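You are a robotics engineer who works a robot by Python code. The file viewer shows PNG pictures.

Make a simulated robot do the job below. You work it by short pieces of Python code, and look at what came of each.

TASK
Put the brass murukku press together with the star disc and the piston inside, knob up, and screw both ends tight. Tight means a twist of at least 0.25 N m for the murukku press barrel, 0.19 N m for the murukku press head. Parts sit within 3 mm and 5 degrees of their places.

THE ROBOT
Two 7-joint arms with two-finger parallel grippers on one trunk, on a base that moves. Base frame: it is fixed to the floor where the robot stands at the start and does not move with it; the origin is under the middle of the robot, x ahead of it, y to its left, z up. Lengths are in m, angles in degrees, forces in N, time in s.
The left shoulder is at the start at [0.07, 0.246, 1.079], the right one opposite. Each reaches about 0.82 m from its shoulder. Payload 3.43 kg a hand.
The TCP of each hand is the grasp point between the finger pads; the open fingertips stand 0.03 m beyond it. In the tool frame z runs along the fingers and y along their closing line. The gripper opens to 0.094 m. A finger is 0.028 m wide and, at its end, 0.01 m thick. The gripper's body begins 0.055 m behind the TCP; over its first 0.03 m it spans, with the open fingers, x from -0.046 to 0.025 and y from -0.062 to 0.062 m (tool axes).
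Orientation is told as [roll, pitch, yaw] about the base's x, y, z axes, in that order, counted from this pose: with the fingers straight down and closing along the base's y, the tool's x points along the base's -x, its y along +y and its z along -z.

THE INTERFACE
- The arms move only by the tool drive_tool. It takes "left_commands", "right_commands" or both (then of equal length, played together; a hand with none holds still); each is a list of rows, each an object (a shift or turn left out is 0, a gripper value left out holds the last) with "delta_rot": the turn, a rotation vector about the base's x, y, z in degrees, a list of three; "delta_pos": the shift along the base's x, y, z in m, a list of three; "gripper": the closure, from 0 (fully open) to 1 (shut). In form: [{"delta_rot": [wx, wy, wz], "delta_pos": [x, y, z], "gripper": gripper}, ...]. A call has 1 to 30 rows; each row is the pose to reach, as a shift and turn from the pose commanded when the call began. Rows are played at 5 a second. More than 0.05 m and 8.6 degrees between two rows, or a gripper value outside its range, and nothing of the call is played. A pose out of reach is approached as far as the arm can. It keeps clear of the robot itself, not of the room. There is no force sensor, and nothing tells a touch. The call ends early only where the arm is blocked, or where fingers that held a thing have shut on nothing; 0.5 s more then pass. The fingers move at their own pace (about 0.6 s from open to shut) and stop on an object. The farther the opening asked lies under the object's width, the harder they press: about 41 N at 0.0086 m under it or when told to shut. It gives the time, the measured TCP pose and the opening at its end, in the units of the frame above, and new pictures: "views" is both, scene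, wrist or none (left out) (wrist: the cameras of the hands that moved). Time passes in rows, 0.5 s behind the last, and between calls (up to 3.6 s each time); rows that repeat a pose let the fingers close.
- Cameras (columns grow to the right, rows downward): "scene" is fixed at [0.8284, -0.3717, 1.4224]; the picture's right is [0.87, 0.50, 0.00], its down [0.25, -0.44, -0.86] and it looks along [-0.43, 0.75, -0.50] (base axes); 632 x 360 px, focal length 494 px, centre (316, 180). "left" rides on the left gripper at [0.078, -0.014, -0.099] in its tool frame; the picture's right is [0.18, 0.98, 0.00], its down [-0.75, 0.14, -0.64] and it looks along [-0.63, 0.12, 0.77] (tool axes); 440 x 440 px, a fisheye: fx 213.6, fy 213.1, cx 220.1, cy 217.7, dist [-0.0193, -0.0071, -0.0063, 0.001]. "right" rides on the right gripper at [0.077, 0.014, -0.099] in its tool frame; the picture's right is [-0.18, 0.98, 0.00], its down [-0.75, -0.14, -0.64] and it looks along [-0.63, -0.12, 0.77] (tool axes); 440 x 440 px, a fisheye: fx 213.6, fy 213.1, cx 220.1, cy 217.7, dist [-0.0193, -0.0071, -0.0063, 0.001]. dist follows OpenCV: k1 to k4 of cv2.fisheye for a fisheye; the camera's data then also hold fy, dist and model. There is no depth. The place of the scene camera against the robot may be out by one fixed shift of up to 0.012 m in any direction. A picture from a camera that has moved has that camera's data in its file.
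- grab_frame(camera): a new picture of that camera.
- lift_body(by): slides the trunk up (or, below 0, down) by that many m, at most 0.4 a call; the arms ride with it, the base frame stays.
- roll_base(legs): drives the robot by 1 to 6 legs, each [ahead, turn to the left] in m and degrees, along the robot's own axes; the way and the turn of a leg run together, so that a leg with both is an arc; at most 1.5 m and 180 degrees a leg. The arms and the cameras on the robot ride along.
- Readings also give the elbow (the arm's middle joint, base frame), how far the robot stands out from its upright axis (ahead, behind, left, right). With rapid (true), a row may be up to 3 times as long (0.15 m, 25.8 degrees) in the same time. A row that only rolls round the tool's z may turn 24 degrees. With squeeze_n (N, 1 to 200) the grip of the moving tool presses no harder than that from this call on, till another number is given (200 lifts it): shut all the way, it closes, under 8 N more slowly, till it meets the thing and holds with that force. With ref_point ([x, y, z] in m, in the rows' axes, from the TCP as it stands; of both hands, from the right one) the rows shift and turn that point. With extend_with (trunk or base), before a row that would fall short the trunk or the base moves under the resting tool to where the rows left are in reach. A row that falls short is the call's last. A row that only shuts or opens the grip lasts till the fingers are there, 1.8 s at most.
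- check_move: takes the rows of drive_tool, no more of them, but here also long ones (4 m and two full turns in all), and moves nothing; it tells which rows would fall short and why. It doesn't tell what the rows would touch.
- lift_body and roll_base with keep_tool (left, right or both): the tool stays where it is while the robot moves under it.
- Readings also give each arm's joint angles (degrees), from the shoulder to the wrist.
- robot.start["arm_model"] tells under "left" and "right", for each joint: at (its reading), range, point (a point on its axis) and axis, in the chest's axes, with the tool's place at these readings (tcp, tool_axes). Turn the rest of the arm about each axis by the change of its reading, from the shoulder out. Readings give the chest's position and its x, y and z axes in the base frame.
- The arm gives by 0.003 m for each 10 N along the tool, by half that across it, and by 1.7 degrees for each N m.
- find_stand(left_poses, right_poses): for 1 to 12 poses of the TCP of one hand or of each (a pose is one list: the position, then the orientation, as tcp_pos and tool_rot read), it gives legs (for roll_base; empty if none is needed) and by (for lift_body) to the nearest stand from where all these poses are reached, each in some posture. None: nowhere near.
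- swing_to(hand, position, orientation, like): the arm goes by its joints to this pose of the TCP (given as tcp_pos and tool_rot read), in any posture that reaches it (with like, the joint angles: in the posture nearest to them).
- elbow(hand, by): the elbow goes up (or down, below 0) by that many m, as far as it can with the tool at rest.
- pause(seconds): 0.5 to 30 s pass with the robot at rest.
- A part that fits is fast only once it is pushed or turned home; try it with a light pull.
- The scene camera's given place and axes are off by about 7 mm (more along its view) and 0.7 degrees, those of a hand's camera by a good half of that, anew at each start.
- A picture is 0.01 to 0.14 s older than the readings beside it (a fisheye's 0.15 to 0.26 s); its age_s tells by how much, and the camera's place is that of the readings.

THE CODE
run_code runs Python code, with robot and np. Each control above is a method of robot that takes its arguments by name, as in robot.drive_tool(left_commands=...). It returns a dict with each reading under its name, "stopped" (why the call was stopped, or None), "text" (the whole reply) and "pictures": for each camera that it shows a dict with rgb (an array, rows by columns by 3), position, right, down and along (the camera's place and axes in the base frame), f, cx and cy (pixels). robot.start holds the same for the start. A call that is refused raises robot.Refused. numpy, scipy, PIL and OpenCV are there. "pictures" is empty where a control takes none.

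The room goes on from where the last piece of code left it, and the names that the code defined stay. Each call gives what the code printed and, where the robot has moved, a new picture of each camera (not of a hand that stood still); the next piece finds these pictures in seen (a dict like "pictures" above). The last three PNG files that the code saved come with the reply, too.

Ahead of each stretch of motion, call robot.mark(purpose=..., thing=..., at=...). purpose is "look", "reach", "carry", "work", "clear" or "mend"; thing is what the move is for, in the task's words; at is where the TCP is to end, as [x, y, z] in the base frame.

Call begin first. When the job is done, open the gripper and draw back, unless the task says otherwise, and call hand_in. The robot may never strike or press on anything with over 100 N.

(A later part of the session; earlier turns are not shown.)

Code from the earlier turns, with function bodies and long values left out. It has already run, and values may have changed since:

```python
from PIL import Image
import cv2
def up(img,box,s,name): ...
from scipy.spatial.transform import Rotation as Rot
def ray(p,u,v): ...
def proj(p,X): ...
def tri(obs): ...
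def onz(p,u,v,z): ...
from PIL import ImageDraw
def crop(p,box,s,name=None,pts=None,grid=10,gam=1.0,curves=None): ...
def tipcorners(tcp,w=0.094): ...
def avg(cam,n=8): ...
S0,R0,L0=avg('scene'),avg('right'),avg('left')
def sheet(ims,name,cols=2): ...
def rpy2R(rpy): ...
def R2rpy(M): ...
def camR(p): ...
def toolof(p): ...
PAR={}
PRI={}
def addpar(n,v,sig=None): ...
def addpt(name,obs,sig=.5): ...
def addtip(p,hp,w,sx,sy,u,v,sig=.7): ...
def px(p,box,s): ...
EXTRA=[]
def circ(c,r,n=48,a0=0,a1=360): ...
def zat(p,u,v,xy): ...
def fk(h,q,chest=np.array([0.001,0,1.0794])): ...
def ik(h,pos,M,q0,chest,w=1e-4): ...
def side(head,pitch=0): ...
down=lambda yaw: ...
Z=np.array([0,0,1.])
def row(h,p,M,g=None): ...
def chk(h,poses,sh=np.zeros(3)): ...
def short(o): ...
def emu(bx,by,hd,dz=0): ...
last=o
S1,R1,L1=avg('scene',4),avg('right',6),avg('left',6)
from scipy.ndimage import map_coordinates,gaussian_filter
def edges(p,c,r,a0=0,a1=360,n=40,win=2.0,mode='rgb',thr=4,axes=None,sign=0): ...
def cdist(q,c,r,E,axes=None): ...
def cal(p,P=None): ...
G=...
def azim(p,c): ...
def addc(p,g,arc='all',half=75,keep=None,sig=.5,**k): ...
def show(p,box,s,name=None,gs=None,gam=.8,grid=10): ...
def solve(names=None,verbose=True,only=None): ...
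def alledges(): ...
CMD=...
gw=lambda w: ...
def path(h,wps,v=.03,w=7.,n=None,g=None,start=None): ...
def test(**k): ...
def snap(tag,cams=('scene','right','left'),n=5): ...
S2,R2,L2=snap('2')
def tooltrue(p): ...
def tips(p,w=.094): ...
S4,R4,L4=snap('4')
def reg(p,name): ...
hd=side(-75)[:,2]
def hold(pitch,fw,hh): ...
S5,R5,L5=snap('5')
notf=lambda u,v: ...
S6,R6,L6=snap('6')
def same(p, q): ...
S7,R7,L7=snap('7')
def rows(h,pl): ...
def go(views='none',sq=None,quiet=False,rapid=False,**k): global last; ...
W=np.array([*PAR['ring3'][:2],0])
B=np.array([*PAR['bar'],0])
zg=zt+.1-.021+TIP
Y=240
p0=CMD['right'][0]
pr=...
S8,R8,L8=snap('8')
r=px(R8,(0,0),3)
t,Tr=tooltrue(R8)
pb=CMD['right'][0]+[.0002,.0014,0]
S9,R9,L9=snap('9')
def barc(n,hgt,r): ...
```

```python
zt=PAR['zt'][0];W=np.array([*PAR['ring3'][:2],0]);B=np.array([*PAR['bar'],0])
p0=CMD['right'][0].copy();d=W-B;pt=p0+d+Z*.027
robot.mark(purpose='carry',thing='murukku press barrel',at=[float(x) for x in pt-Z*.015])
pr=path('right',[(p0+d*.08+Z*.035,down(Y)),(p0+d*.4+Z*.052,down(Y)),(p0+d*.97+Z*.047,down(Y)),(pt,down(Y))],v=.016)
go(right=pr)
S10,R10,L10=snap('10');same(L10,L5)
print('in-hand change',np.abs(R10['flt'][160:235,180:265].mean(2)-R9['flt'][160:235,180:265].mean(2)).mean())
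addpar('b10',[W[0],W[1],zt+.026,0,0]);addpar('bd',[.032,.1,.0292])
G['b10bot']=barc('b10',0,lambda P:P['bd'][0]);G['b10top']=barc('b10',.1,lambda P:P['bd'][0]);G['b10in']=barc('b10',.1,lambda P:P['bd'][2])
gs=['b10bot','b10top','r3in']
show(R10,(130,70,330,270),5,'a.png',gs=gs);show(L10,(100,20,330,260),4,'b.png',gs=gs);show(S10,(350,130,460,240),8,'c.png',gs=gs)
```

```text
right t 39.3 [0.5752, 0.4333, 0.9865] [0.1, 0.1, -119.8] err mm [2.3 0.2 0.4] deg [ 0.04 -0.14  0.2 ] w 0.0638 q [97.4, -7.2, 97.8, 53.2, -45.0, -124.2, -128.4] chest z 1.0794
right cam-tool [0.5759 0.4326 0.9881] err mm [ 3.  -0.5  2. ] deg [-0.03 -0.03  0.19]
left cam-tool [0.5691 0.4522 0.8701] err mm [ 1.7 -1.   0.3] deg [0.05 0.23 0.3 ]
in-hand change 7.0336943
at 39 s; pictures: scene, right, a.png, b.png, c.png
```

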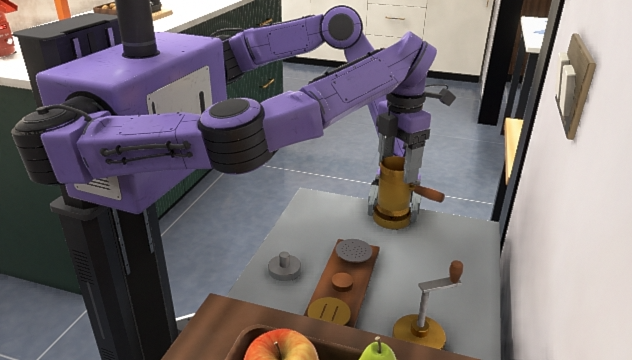

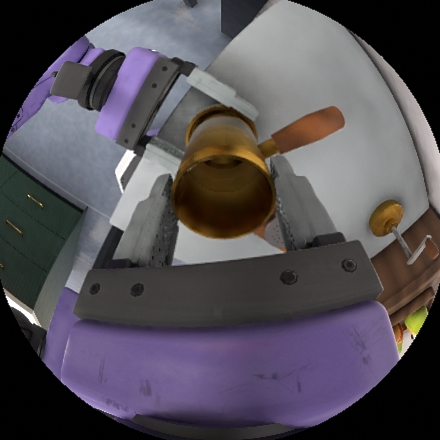

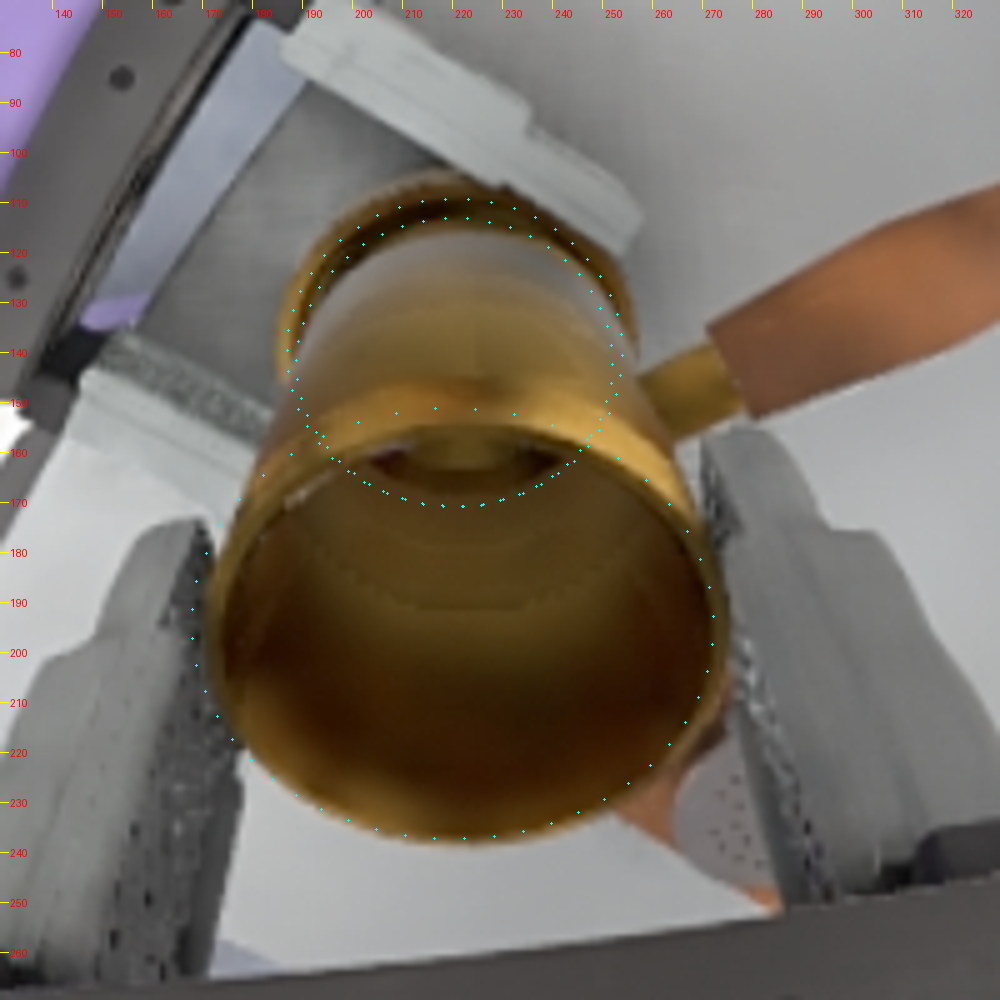

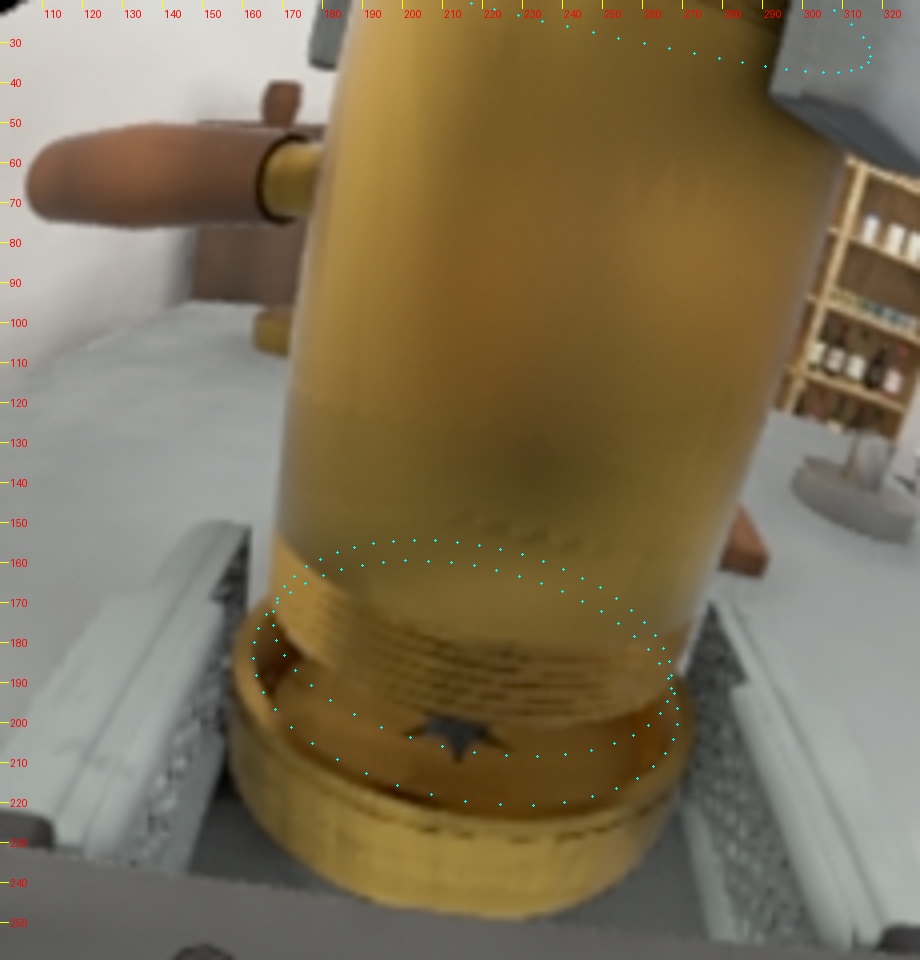

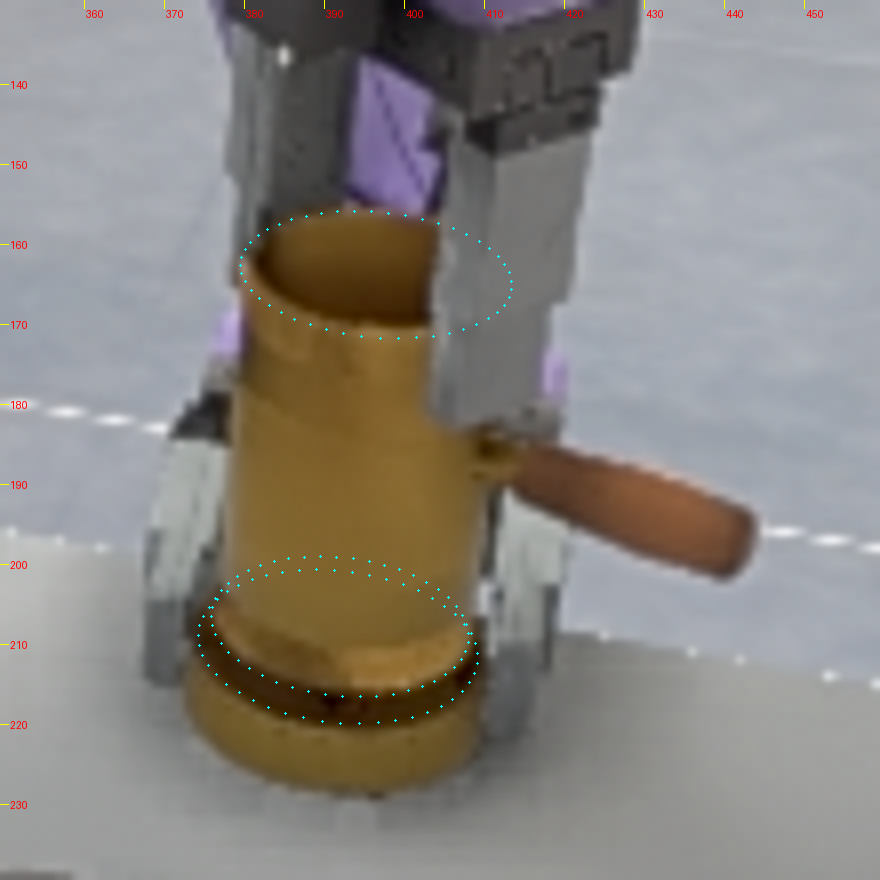

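```python
def rays(q,E): return np.array([ray(q,u,v)[1] for u,v in E])
def raysv(q,E):
    E=np.asarray(E,float)
    if q.get('model')=='fisheye':
        xd=(E[:,0]-q['cx'])/q['f'];yd=(E[:,1]-q['cy'])/q['fy'];td=np.hypot(xd,yd);th=td.copy();k=q['dist']
        for _ in range(8):th=td/(1+k[0]*th**2+k[1]*th**4+k[2]*th**6+k[3]*th**8)
        d=np.stack([np.sin(th)*xd/td,np.sin(th)*yd/td,np.cos(th)],1)
    else:d=np.stack([(E[:,0]-q['cx'])/q['f'],(E[:,1]-q['cy'])/q['f'],np.ones(len(E))],1)
    w=d@np.stack([q['right'],q['down'],q['along']]);return w/np.linalg.norm(w,axis=1)[:,None]
def addman(p,g,E,sig=.6,tag='man'):
    E=np.array(E,float);EXTRA[:]=[e for e in EXTRA if not(e['p'] is p and e['g']==g and e.get('arc')==tag)]
    EXTRA.append(dict(p=p,g=g,arc=tag,E=E,fn=lambda P,cc:cdist(cc(p),*G[g](P),E)/sig))
def addsil(p,n,rf,E,sig=.6):
    E=np.array(E,float);EXTRA[:]=[e for e in EXTRA if not(e['p'] is p and e['g']=='sil'+n)]
    def fn(P,cc):
        q=cc(p);b=P[n];a=np.array([b[3],b[4],1]);nn=np.cross(raysv(q,E),a);nn/=np.linalg.norm(nn,axis=1)[:,None];dd=b[:3]-q['position']
        return (abs(nn@dd)-rf(P))/np.linalg.norm(dd)*q['f']/sig
    EXTRA.append(dict(p=p,g='sil'+n,E=E,fn=fn))
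def hedge(p,v,u0,u1):
    a=p['flt'][v-1:v+2].mean(0);g=np.linalg.norm(np.diff(a,axis=0),axis=1)[u0:u1];i=g.argmax();w=np.clip(g-.5*g[i],0,None)*(abs(np.arange(len(g))-i)<3)
    return [u0+.5+(w@np.arange(len(g)))/w.sum(),v]
El=[hedge(L10,v,int(u-4),int(u+4)) for v,u in[(80,176),(85,175.5),(90,174.5),(102,173),(106,172.5),(125,170.5),(140,169),(60,309),(70,306),(80,303),(90,300),(100,297.5),(110,295.5),(150,282),(155,280.5),(160,278.5)]]
addpar('bsil',[.0315]);addsil(L10,'b10',lambda P:P['bsil'][0],El)
PAR['b10'][2]+=.002;PRI['b10']=(PAR['b10'].copy(),np.array([.01,.01,.002,.005,.005]));addpar('bd',[.0318,.1,.0292],[.0002,.001,.001]);PRI['bsil']=(np.array([.0314]),np.array([.0003]))
l=px(L10,(100,20),4)
addman(L10,'b10bot',[l(*q)[1:] for q in[(280,620),(305,652),(345,680),(430,711),(480,722),(540,727),(600,720),(645,704)]],1.0)
for it in range(3):
    addc(S10,'b10bot','near',60,mode='g',sign=-1);addc(S10,'b10top','far',60,mode='b',keep=lambda u,v:384<u<402);addc(S10,'b10in','near',60,mode='g',sign=1,keep=lambda u,v:383<u<402)
    addc(R10,'b10top','far',65,win=3,mode='b',sign=1);addc(R10,'b10in','near',100,win=3,mode='g',sign=1);addc(R10,'headbot','near',60,mode='b');addc(R10,'headtop','far',90,mode='b',keep=lambda u,v:not(u>385 and v>222));addc(R10,'r3in',(50,135),mode='g',sign=1,win=2);addc(R10,'b10bot','near',30,mode='g',sign=-1,win=1.5)
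    solve(['pn_R10','b10','bd','bsil'],it==2,[R10,L10,S10])
print('offset',(PAR['b10'][:3]-G['r3bot'](PAR)[0])*1000)
t,Tr=tooltrue(R10);print(t,(t-CMD['right'][0])*1000,'barrel top in tool',Tr.T@(G['b10top'](PAR)[0]-t),'bottom',Tr.T@(G['b10bot'](PAR)[0]-t))
show(R10,(160,90,290,250),6,'a.png',gs=gs+['b10in']);show(L10,(140,40,330,260),5,'b.png',gs=gs);show(S10,(350,130,460,240),8,'c.png',gs=gs)
```

```text
rms 1.38
rms 1.32
rms 1.18
b10 [573.7 429.9 879.5  -2.1   9.7] +- [0.2 0.3 0.2 2.9 3.4]
bd [ 31.4 100.   31.4] +- [0.2 1.  0.2]
bsil [32.9] +- [0.1]
offset [ 0.5904 -1.8258 28.3902]
[0.5756 0.4331 0.9894] [ 2.6479 -0.0213  3.3208] barrel top in tool [-0.003  -0.0007  0.0099] bottom [-0.0038 -0.      0.1099]
at 39 s; pictures: a.png, b.png, c.png
```

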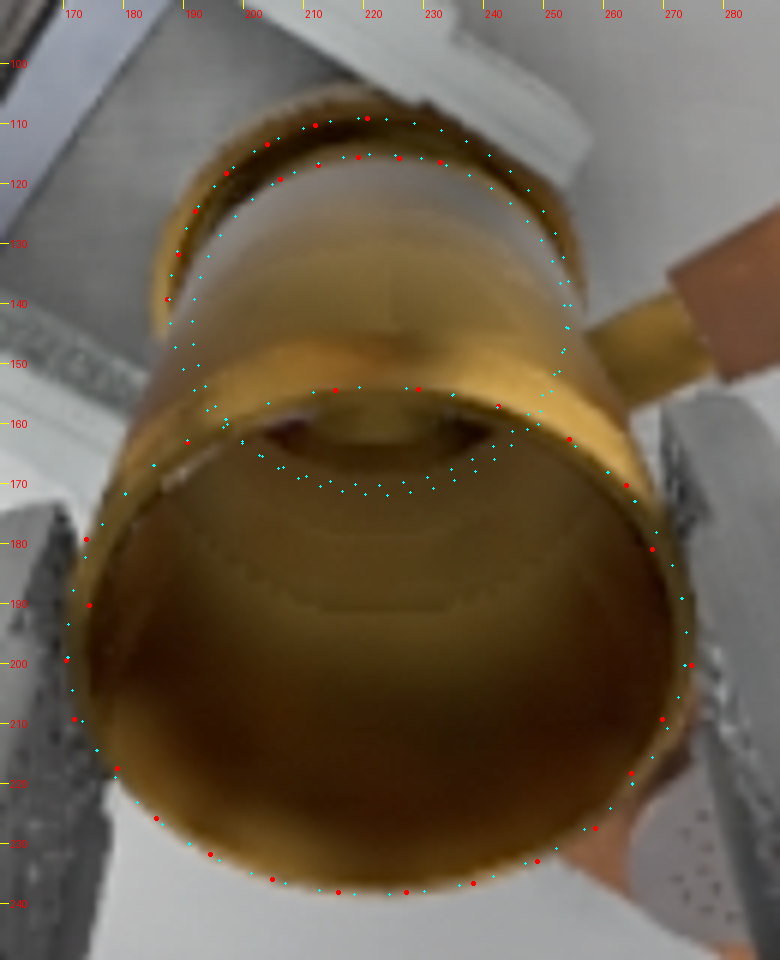

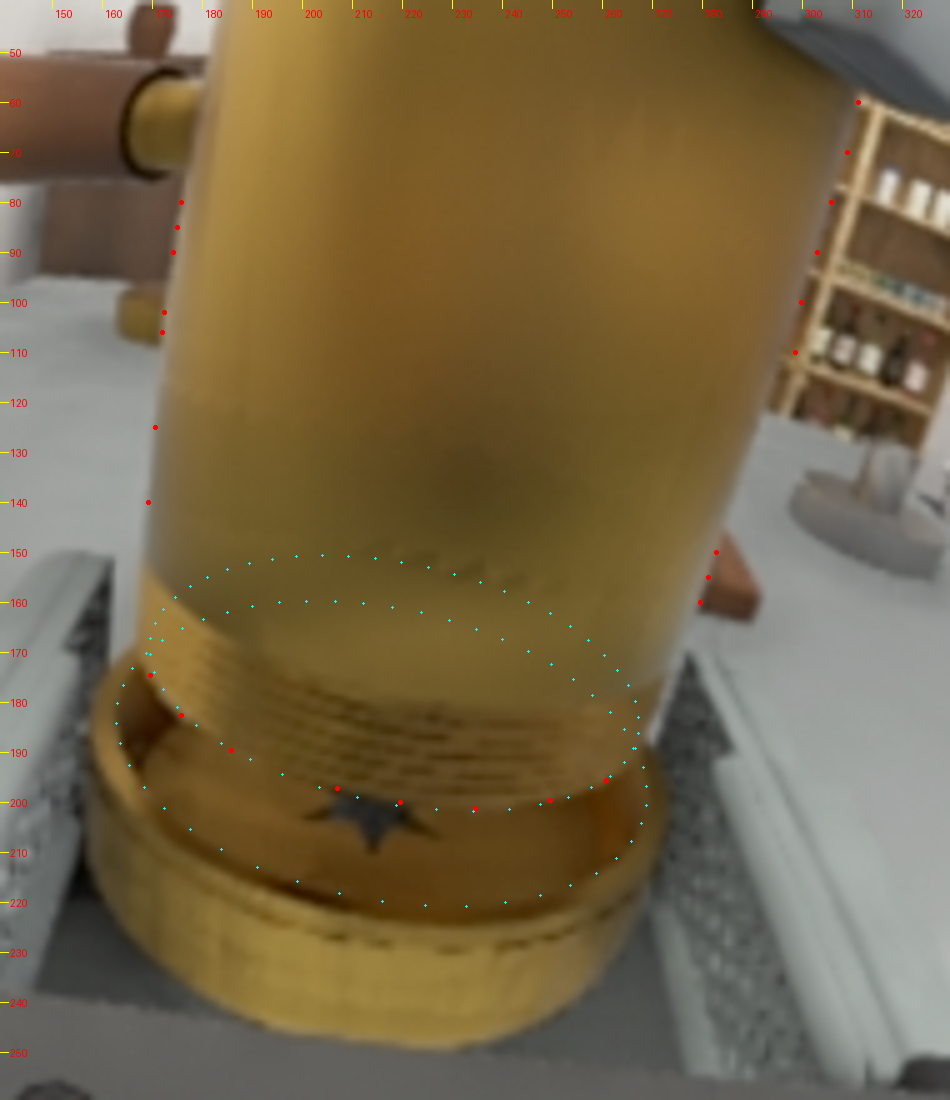

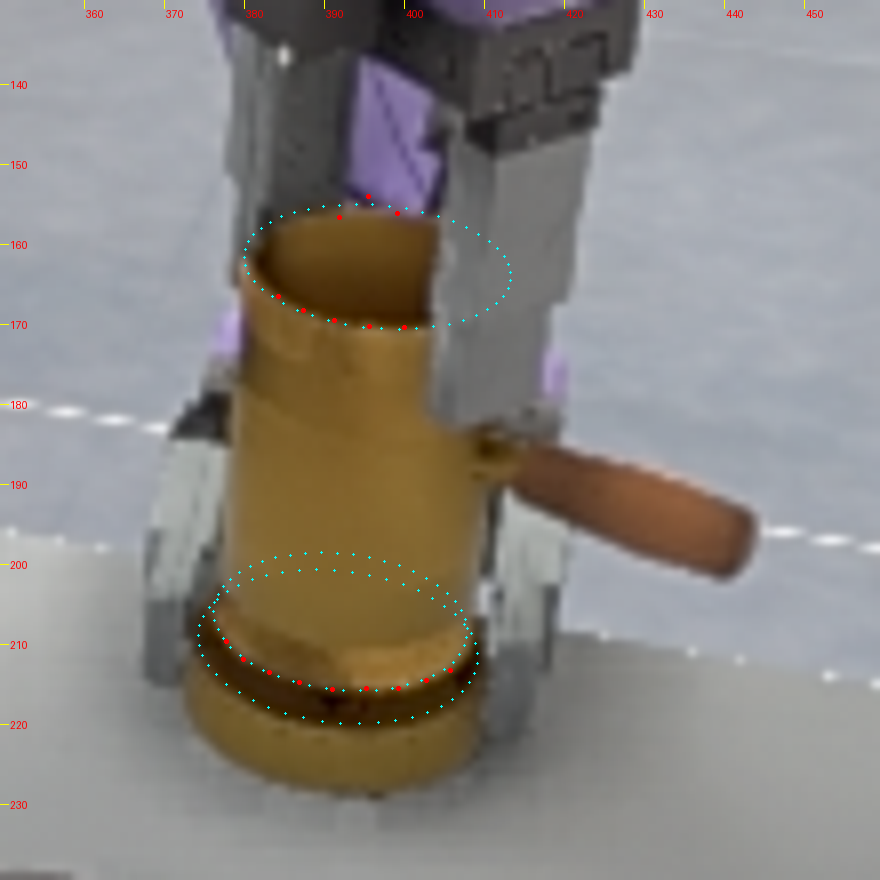

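```python
EXTRA[:]=[e for e in EXTRA if e['g'] not in('b10in','barin') and not(e['p'] is S10 and e['g']=='b10top') and not(e['p'] is R8 and e['g']=='bartop')]
r=px(R10,(160,90),6)
Eo=[r(*q)[1:] for q in[(335,390),(418,389),(498,406),(570,440),(62,650),(692,640),(125,772),(205,852),(331,891),(406,892),(533,858),(595,826),(655,760)]]
Ei=[r(*q)[1:] for q in[(85,640),(380,405),(668,610),(480,420),(260,427)]]
addman(R10,'b10top',Eo,.5);addman(R10,'b10in',Ei)
addpar('b9',[*PAR['bar'],0],[.0008,.0008,.0001])
for k,hh,i in(('top',.1,0),('in',.1,2),('bot',0,0)):G['b9'+k]=(lambda P,hh=hh,i=i:([*P['b9'][:2],P['zt'][0]+P['b9'][2]+hh],P['bd'][i]))
addman(R9,'b9top',Eo,.5);addman(R9,'b9in',Ei)
addsil(L10,'b10',lambda P:P['bsil'][0],[e for e in El if not(e[0]>290)])
addpar('bd',[.032,.1,.0295],[.0003,.001,.001]);PRI['bsil']=(np.array([.032]),np.array([.0005]))
PRI['b10']=(np.r_[PAR['b10'][:3],0,0],np.array([.01,.01,.002,.003,.003]))
for it in range(3):
    addc(R9,'sieve',win=3);addc(R9,'b9bot','near',50,mode='b',sign=1);addc(R9,'r3in','far',60,mode='g',sign=1,win=2.5);addc(R9,'r3top','far',50,mode='b',sign=1,win=2.5)
    addc(L10,'r3bot','near',70,win=2.5,n=20,keep=lambda u,v:not 195<u<235 and v>222)
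    solve(['pn_R10','pn_R9','pn_L10','b9','b10','bd','bsil'],it==2,[R9,R10,L10,S10])
print('offset',(PAR['b10'][:3]-G['r3bot'](PAR)[0])*1000)
t,Tr=tooltrue(R10);print(t,(t-CMD['right'][0])*1000,'barrel top in tool',Tr.T@(G['b10top'](PAR)[0]-t),'bottom',Tr.T@(G['b10bot'](PAR)[0]-t))
t,Tr=tooltrue(R9);print(t,'barrel top in tool',Tr.T@(G['b9top'](PAR)[0]-t),'bottom',Tr.T@(G['b9bot'](PAR)[0]-t))
for n in('pn_R9','pn_R10','pn_L10','pn_L5'):print(n,PAR[n]*1000)
show(R10,(160,90,290,250),6,'a.png',gs=gs+['b10in']);show(L10,(140,40,330,260),5,'b.png',gs=gs+['r3bot']);show(R9,(160,0,420,250),4,'c.png')
```

```text
rms 0.89
rms 0.89
rms 0.89
b9 [435.6 397.6  -0. ] +- [0.3 0.4 0.1]
b10 [573.9 430.  879.4   0.9   6.1] +- [0.2 0.3 0.2 2.4 2.6]
bd [ 31.4 100.   29.5] +- [0.1 1.  0.1]
bsil [32.8] +- [0.2]
offset [ 0.8242 -1.7225 28.3651]
[0.5757 0.4329 0.9892] [ 2.8095 -0.1537  3.1615] barrel top in tool [-0.0029 -0.0003  0.0098] bottom [-0.0036 -0.0001  0.1098]
[0.4371 0.3993 0.9597] barrel top in tool [-0.0022 -0.0004  0.0089] bottom [-0.0018  0.      0.1089]
pn_R9 [ 0.9497  1.1008  0.7457  0.4724  2.4096 -1.6427]
pn_R10 [-0.1628  0.1677  1.2377  1.4999  0.0293 -0.5531]
pn_L10 [-0.1202  0.5327 -1.0807 -2.2381 -1.7799  0.5674]
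pn_L5 [-0.3433  0.7135 -0.8659 -2.2461 -1.6517  0.4327]
at 39 s; pictures: a.png, b.png, c.png
```

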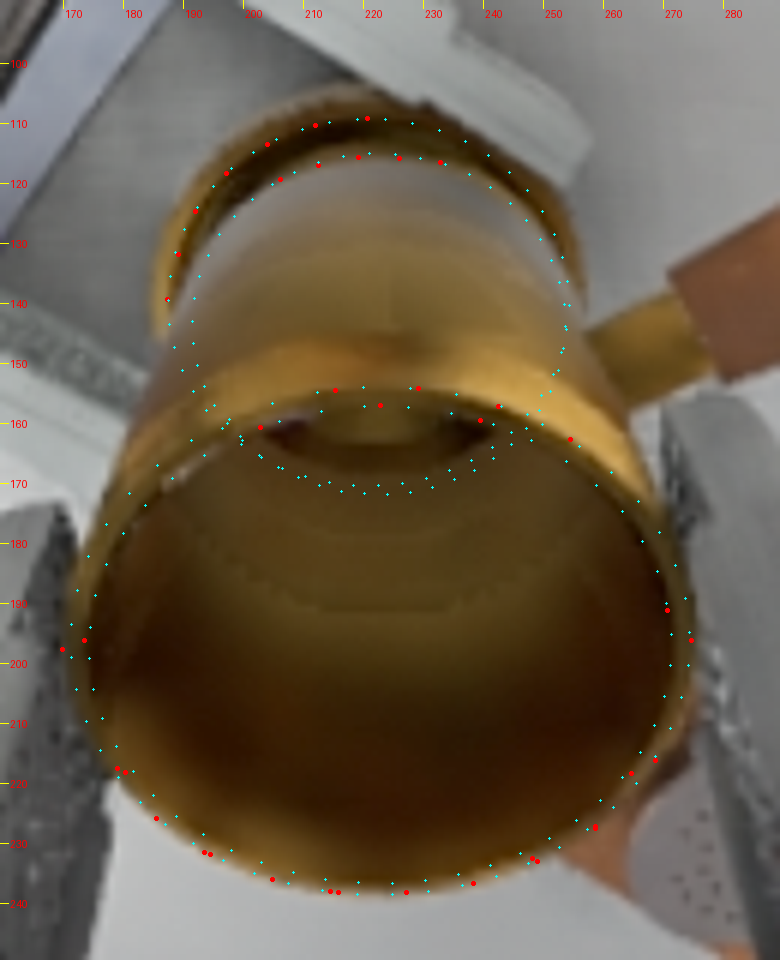

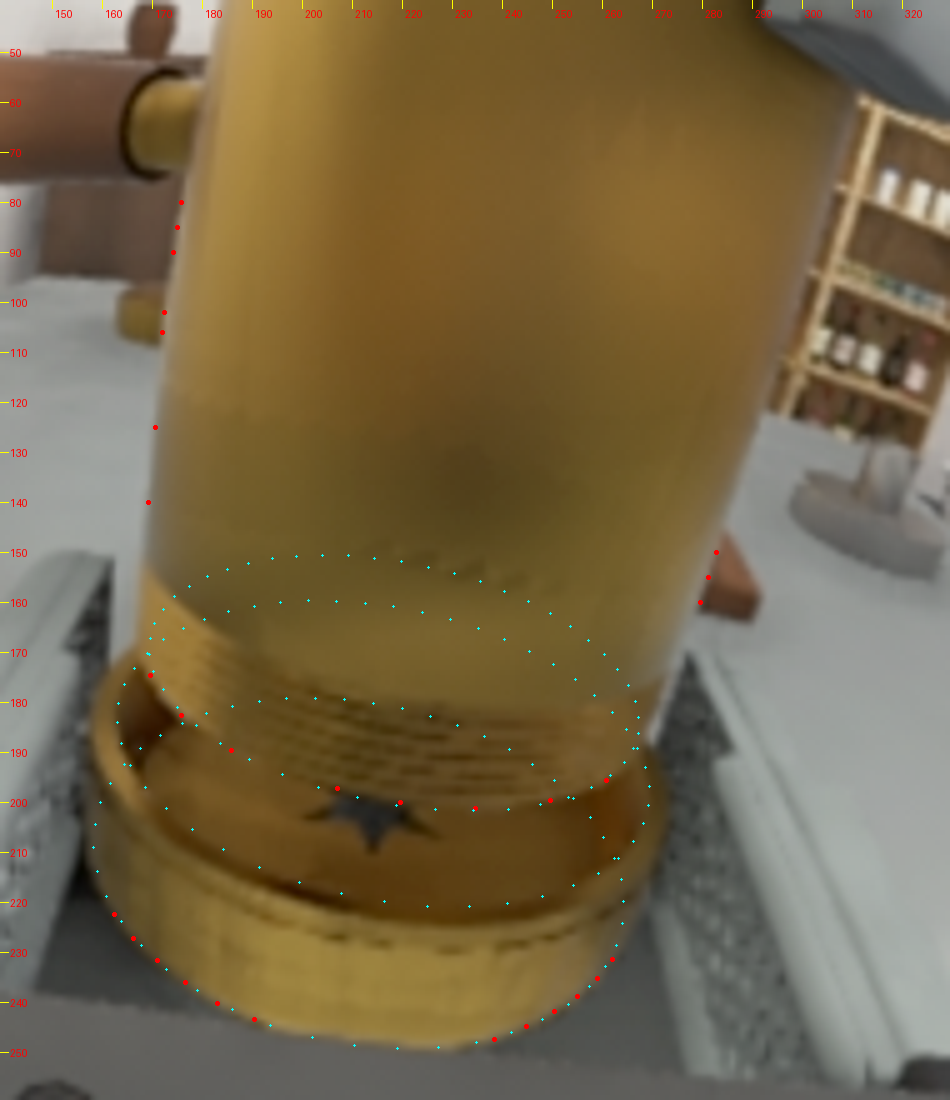

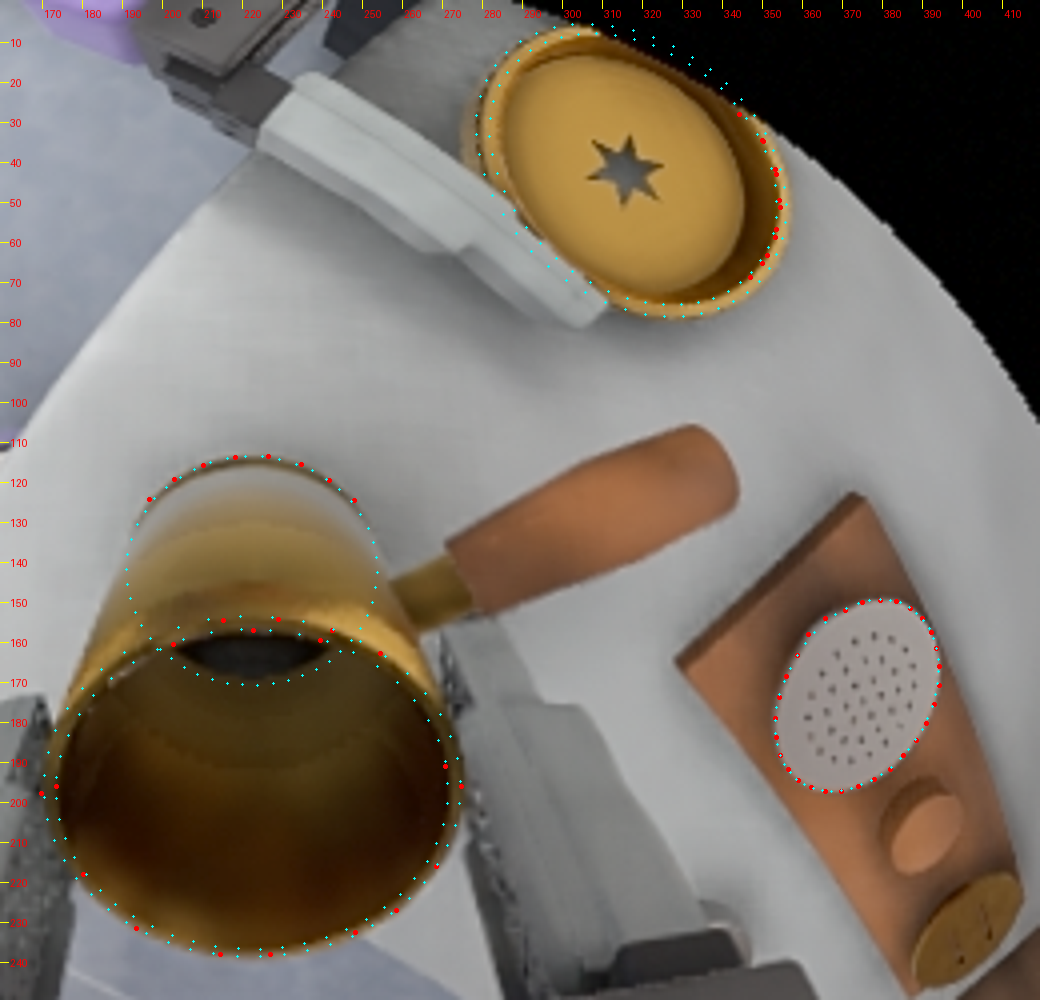

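```python
EXTRA[:]=[e for e in EXTRA if not(e['p'] is R10 and e['g']=='b10bot')]
p0=CMD['right'][0].copy();z10=p0[2];pt=p0+[-.0011,.0012,-.017]
go(right=path('right',[(p0+[-.0011,.0012,-.005],down(Y)),(pt,down(Y))],v=.003))
S11,R11,L11=snap('11');same(L11,L10)
def zcol(p,name,u=235):
    # strip of the barrel's near side against height over the table
    q=cal(p);zs=np.arange(.125,.0,-.0002);az=np.radians(azim(p,W)+np.linspace(-50,50,200))
    X=np.array([[W[0]+.032*np.cos(a),W[1]+.032*np.sin(a),zt+z] for z in zs for a in az]);uv=proj(q,X)
    im=np.stack([map_coordinates(p['flt'][...,j],[uv[:,1],uv[:,0]],order=1) for j in range(3)],1).reshape(len(zs),200,3)
    I=Image.fromarray(np.clip(im*1.3,0,255).astype(np.uint8));d=ImageDraw.Draw(I)
    for z in range(0,125,5):
        y=(125-z)*5;d.line([0,y,8,y],fill=(255,255,255));d.text((10,y-5),str(z),fill=(255,255,255))
    d.text((80,2),name,fill=(255,255,255));return I
sheet([zcol(L10,'10'),zcol(L11,'11')],'a.png')
show(L11,(100,10,330,260),4,'b.png',gs=['r3bot']);show(R11,(160,90,290,250),6,'c.png',gs=[])
```

```text
right t 41.1 [0.5719, 0.4335, 0.9718] [0.3, 0.2, -119.8] err mm [ 0.1 -0.8  2.7] deg [ 0.02 -0.36  0.2 ] w 0.0638 q [95.9, -6.3, 96.8, 55.4, -47.2, -121.7, -128.7] chest z 1.0794
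right cam-tool [0.5752 0.4337 0.9712] err mm [ 3.4 -0.6  2.2] deg [ 0.07 -0.32  0.15]
left cam-tool [0.5673 0.4516 0.8694] err mm [-0.2 -1.7 -0.4] deg [ 0.22 -0.08  0.06]
at 41 s; pictures: scene, right, left, a.png, b.png, c.png
```

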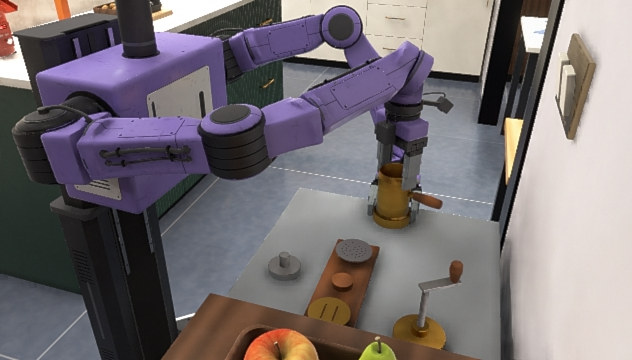

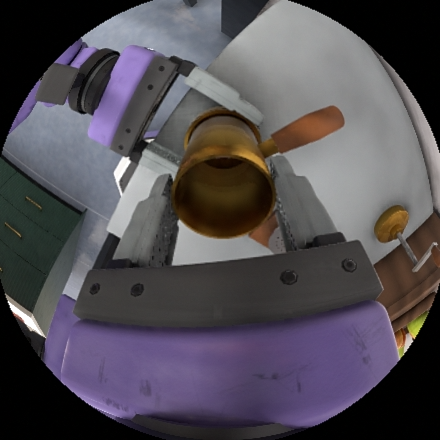

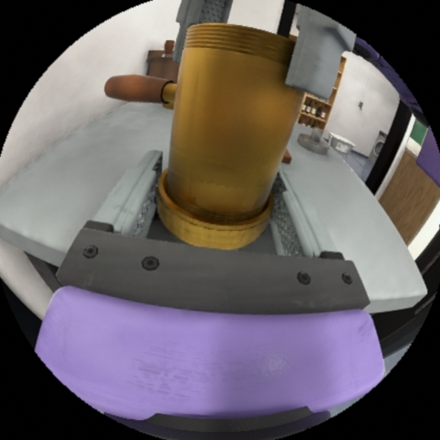

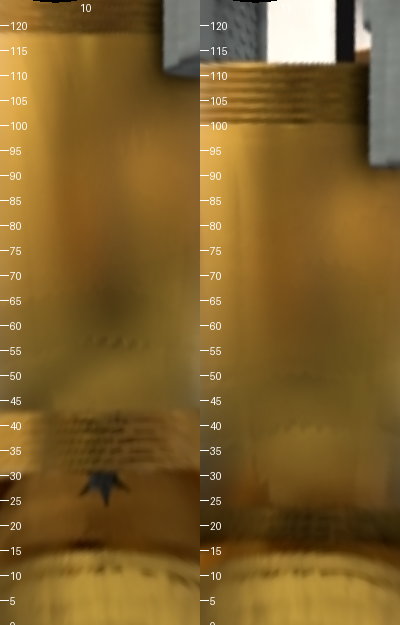

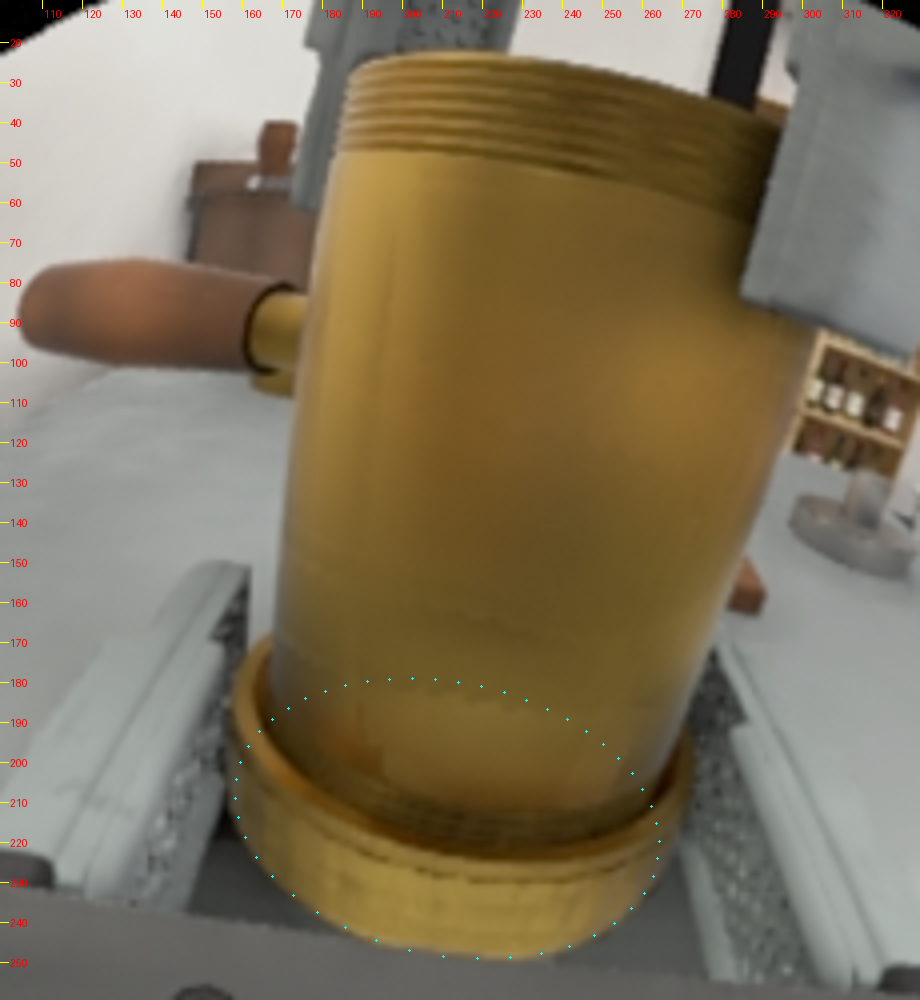

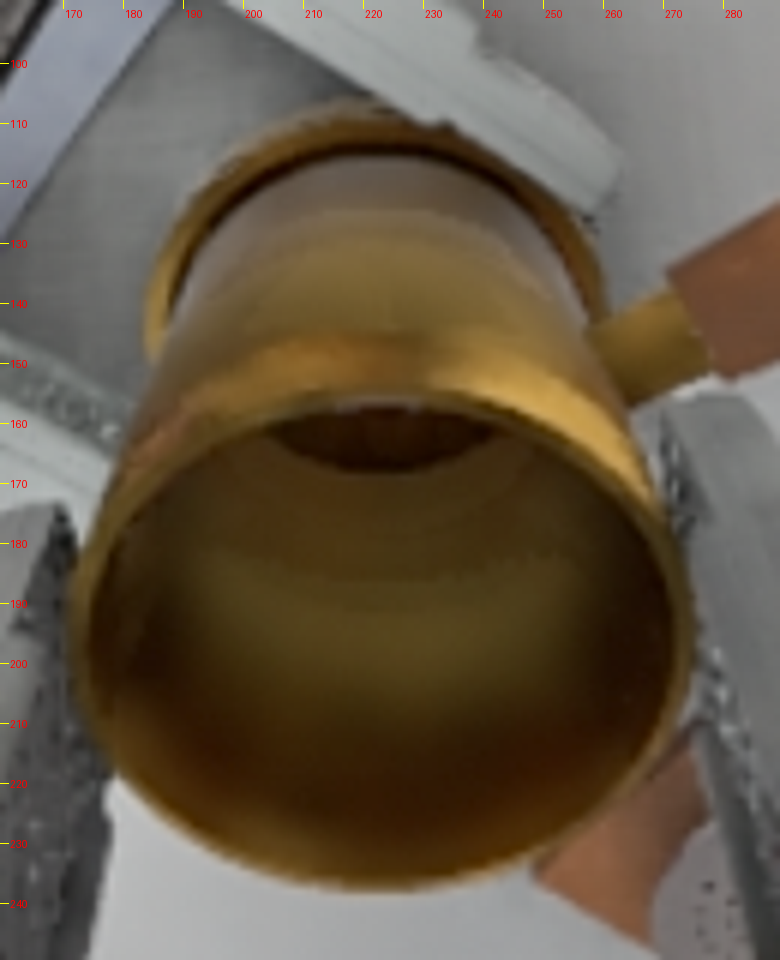

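```python
def ztop(p,z0=.095,z1=.12):
    q=cal(p);zs=np.arange(z0,z1,.0001);out=[]
    for a in np.radians(azim(p,W)+np.linspace(-35,35,15)):
        uv=proj(q,np.array([[W[0]+.032*np.cos(a),W[1]+.032*np.sin(a),zt+z] for z in zs]))
        b=map_coordinates(p['flt'][...,2],[uv[:,1],uv[:,0]],order=1);g=b[8:]-b[:-8];i=g.argmax();w=np.clip(g-.6*g[i],0,None)*(abs(np.arange(len(g))-i)<12)
        if g[i]>25:out.append((w@zs[4:-4])/w.sum()*1000)
    return np.round(out,1)
print(ztop(L11))
robot.mark(purpose='work',thing='murukku press barrel',at=[float(x) for x in CMD['right'][0]-Z*.006])
go(right=path('right',[(CMD['right'][0]-Z*.003,down(Y))],n=2))
R12,L12=snap('12',('right','left'));same(L12,L10)
print(ztop(L12))
sheet([zcol(L11,'11'),zcol(L12,'12')],'a.png');sheet([show(R11,(160,90,290,250),4,gs=[]),show(R12,(160,90,290,250),4,gs=[])],'c.png')
```

```text
[111.6 111.6 111.6 111.7 112.3 112.3 112.3 112.4 112.3 112.4 112.3 114.9 115.4]
right t 41.7 [0.5721, 0.4333, 0.9717] [0.3, 0.1, -119.9] err mm [ 0.3 -1.   5.6] deg [-0.06 -0.31  0.1 ] w 0.0638 q [95.9, -6.4, 96.8, 55.1, -47.1, -121.7, -128.9] chest z 1.0795
right cam-tool [0.5754 0.4336 0.9711] err mm [ 3.6 -0.7  5. ] deg [ 0.11 -0.2   0.17]
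left cam-tool [0.5672 0.4514 0.8694] err mm [-0.2 -1.8 -0.4] deg [0.25 0.05 0.09]
[111.6 111.6 111.6 111.6 112.3 112.3 112.3 112.4 112.3 112.4 112.3 115.  115.5]
at 42 s; pictures: scene, left, a.png, c.png
```

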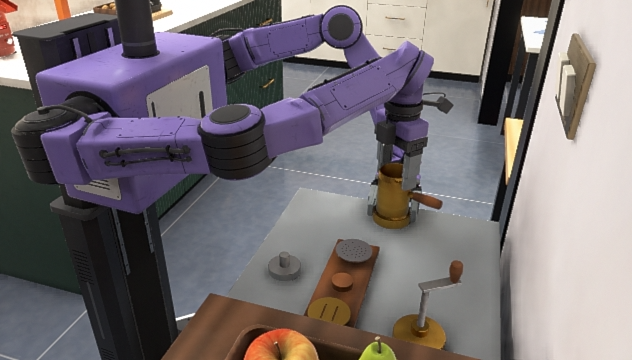

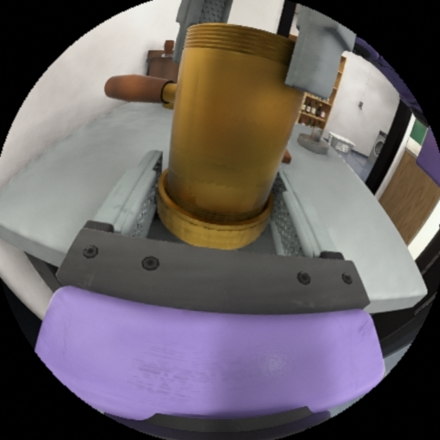

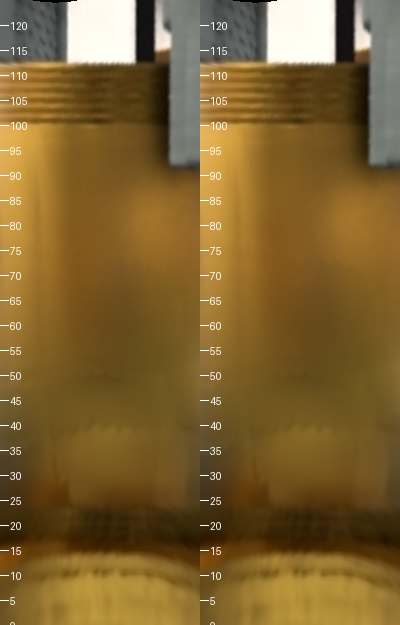

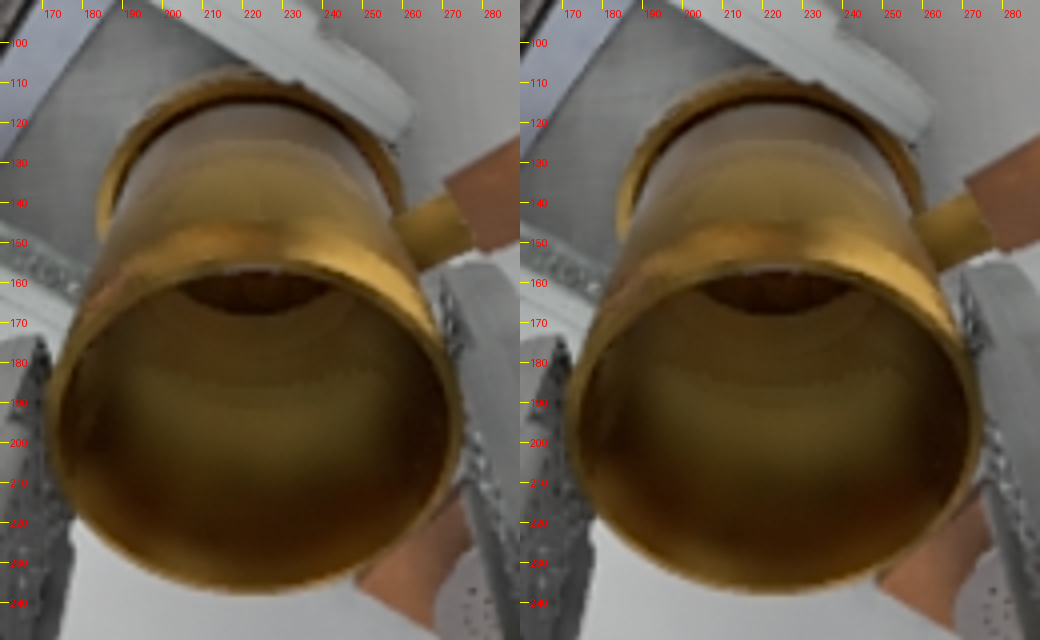

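```python
YAW=Y
def turn(dy,off,dz=0,step=8.2,g=None):
    global YAW
    ax=CMD['right'][0]+down(YAW)@np.array([off[0],off[1],0]);n=max(2,int(np.ceil(abs(dy)/step))+1)
    wv=np.ones(n);wv[0]=wv[-1]=.5;s=np.cumsum(wv)/wv.sum()
    pl=[(ax+Z*dz*k-down(YAW+dy*k)@np.array([off[0],off[1],0]),down(YAW+dy*k),g) for k in s];YAW+=dy;return pl
go(right=turn(-190,(-.002,0)))
S13,R13,L13=snap('13');same(L13,L10)
print(ztop(L13))
sheet([zcol(L12,'12'),zcol(L13,'13')],'a.png');crop(S13,(310,110,460,250),6,'b.png')
```

```text
right t 47.1 [0.5706, 0.4314, 0.9685] [-0.5, -0.2, 49.7] err mm [1.1 0.4 2.4] deg [-0.17 -0.51 -0.3 ] w 0.0635 q [118.2, -9.9, 60.1, 57.3, -19.1, -95.2, 42.1] chest z 1.0796
right cam-tool [0.5712 0.4295 0.9693] err mm [ 1.7 -1.6  3.3] deg [-0.03 -0.54 -0.32]
left cam-tool [0.5679 0.4516 0.8701] err mm [ 0.4 -1.6  0.3] deg [ 0.17 -0.56 -0.03]
[110.5 110.6 110.5 110.6 110.5 111.1 111.3 111.4 111.3 111.3 111.4]
at 47 s; pictures: scene, right, left, a.png, b.png
```

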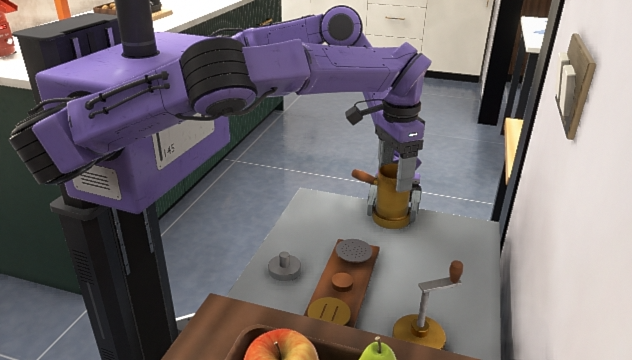

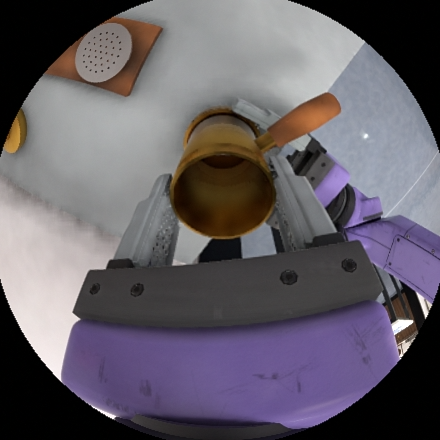

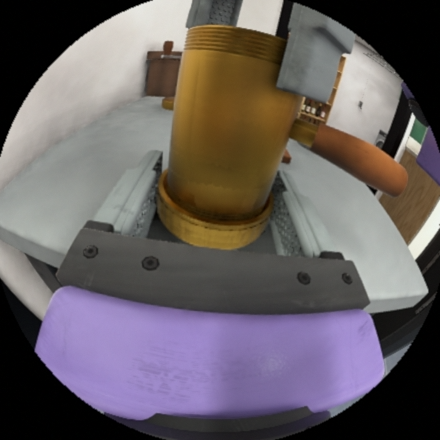

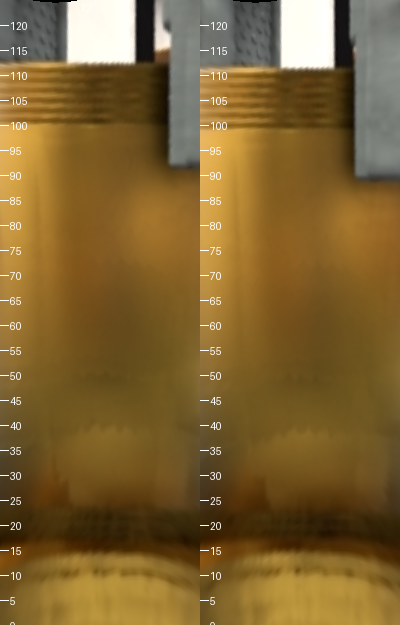

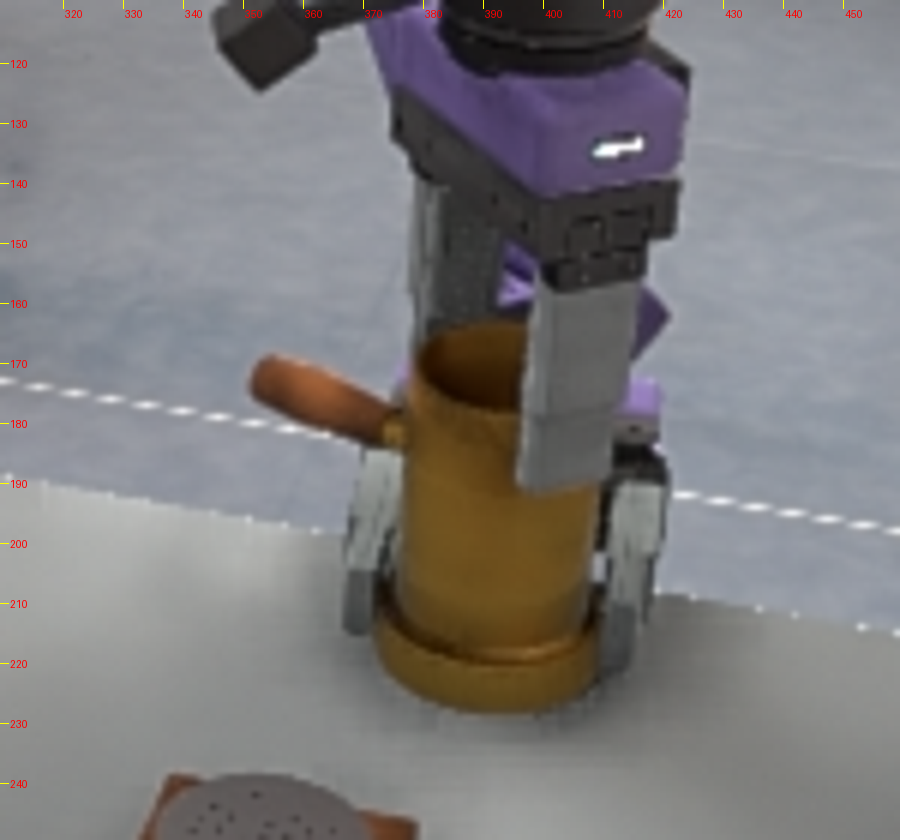

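```python
t,Tr=tooltrue(R5)
pts=[t+Tr@[x,.014,z] for x in(.03,.04,.05,.06,.07,.08,.09) for z in(-.08,-.09,-.1)]
crop(S5,(335,105,430,190),10,'a.png',proj(cal(S5),pts))
t,Tr=tooltrue(L5)
ht=tri([(cal(R13),336,104),(cal(S13),352.5,172),(cal(L13),403,180)]);print(ht,np.linalg.norm(ht[0][:2]-W[:2]),ht[0][2]-zt)
print('handle tip in left tool when passing',Tr.T@(W-hd*.102+Z*(zt+.07)-t))
def bgshift(a,b):
    # turn of the left camera from far background, degrees about base axes
    A=cv2.cvtColor(a['rgb'],cv2.COLOR_RGB2GRAY);Bq=cv2.cvtColor(b['rgb'],cv2.COLOR_RGB2GRAY)
    m=np.zeros_like(A);m[60:120,325:345]=255;m[100:160,350:400]=255;m[45:70,140:165]=255
    p=cv2.goodFeaturesToTrack(A,40,.02,4,mask=m);q,s_,e=cv2.calcOpticalFlowPyrLK(A,Bq,p,None,winSize=(11,11),maxLevel=1);return np.c_[p[:,0],(q-p)[:,0]]
print(last['left_tool_rot'],last['left_joint angles'],last['left_width'])
```

```text
(array([0.4757, 0.452 , 0.9236]), [0.0019, 0.0022, 0.0011]) 0.09948413048160189 0.07282927019958607
handle tip in left tool when passing [ 0.0493  0.0004 -0.0821]
[-26.4, 88.8, 78.4] [113.2, 19.0, 8.5, 89.7, 104.9, -92.9, 52.5] 0.0755
at 47 s; pictures: a.png
```

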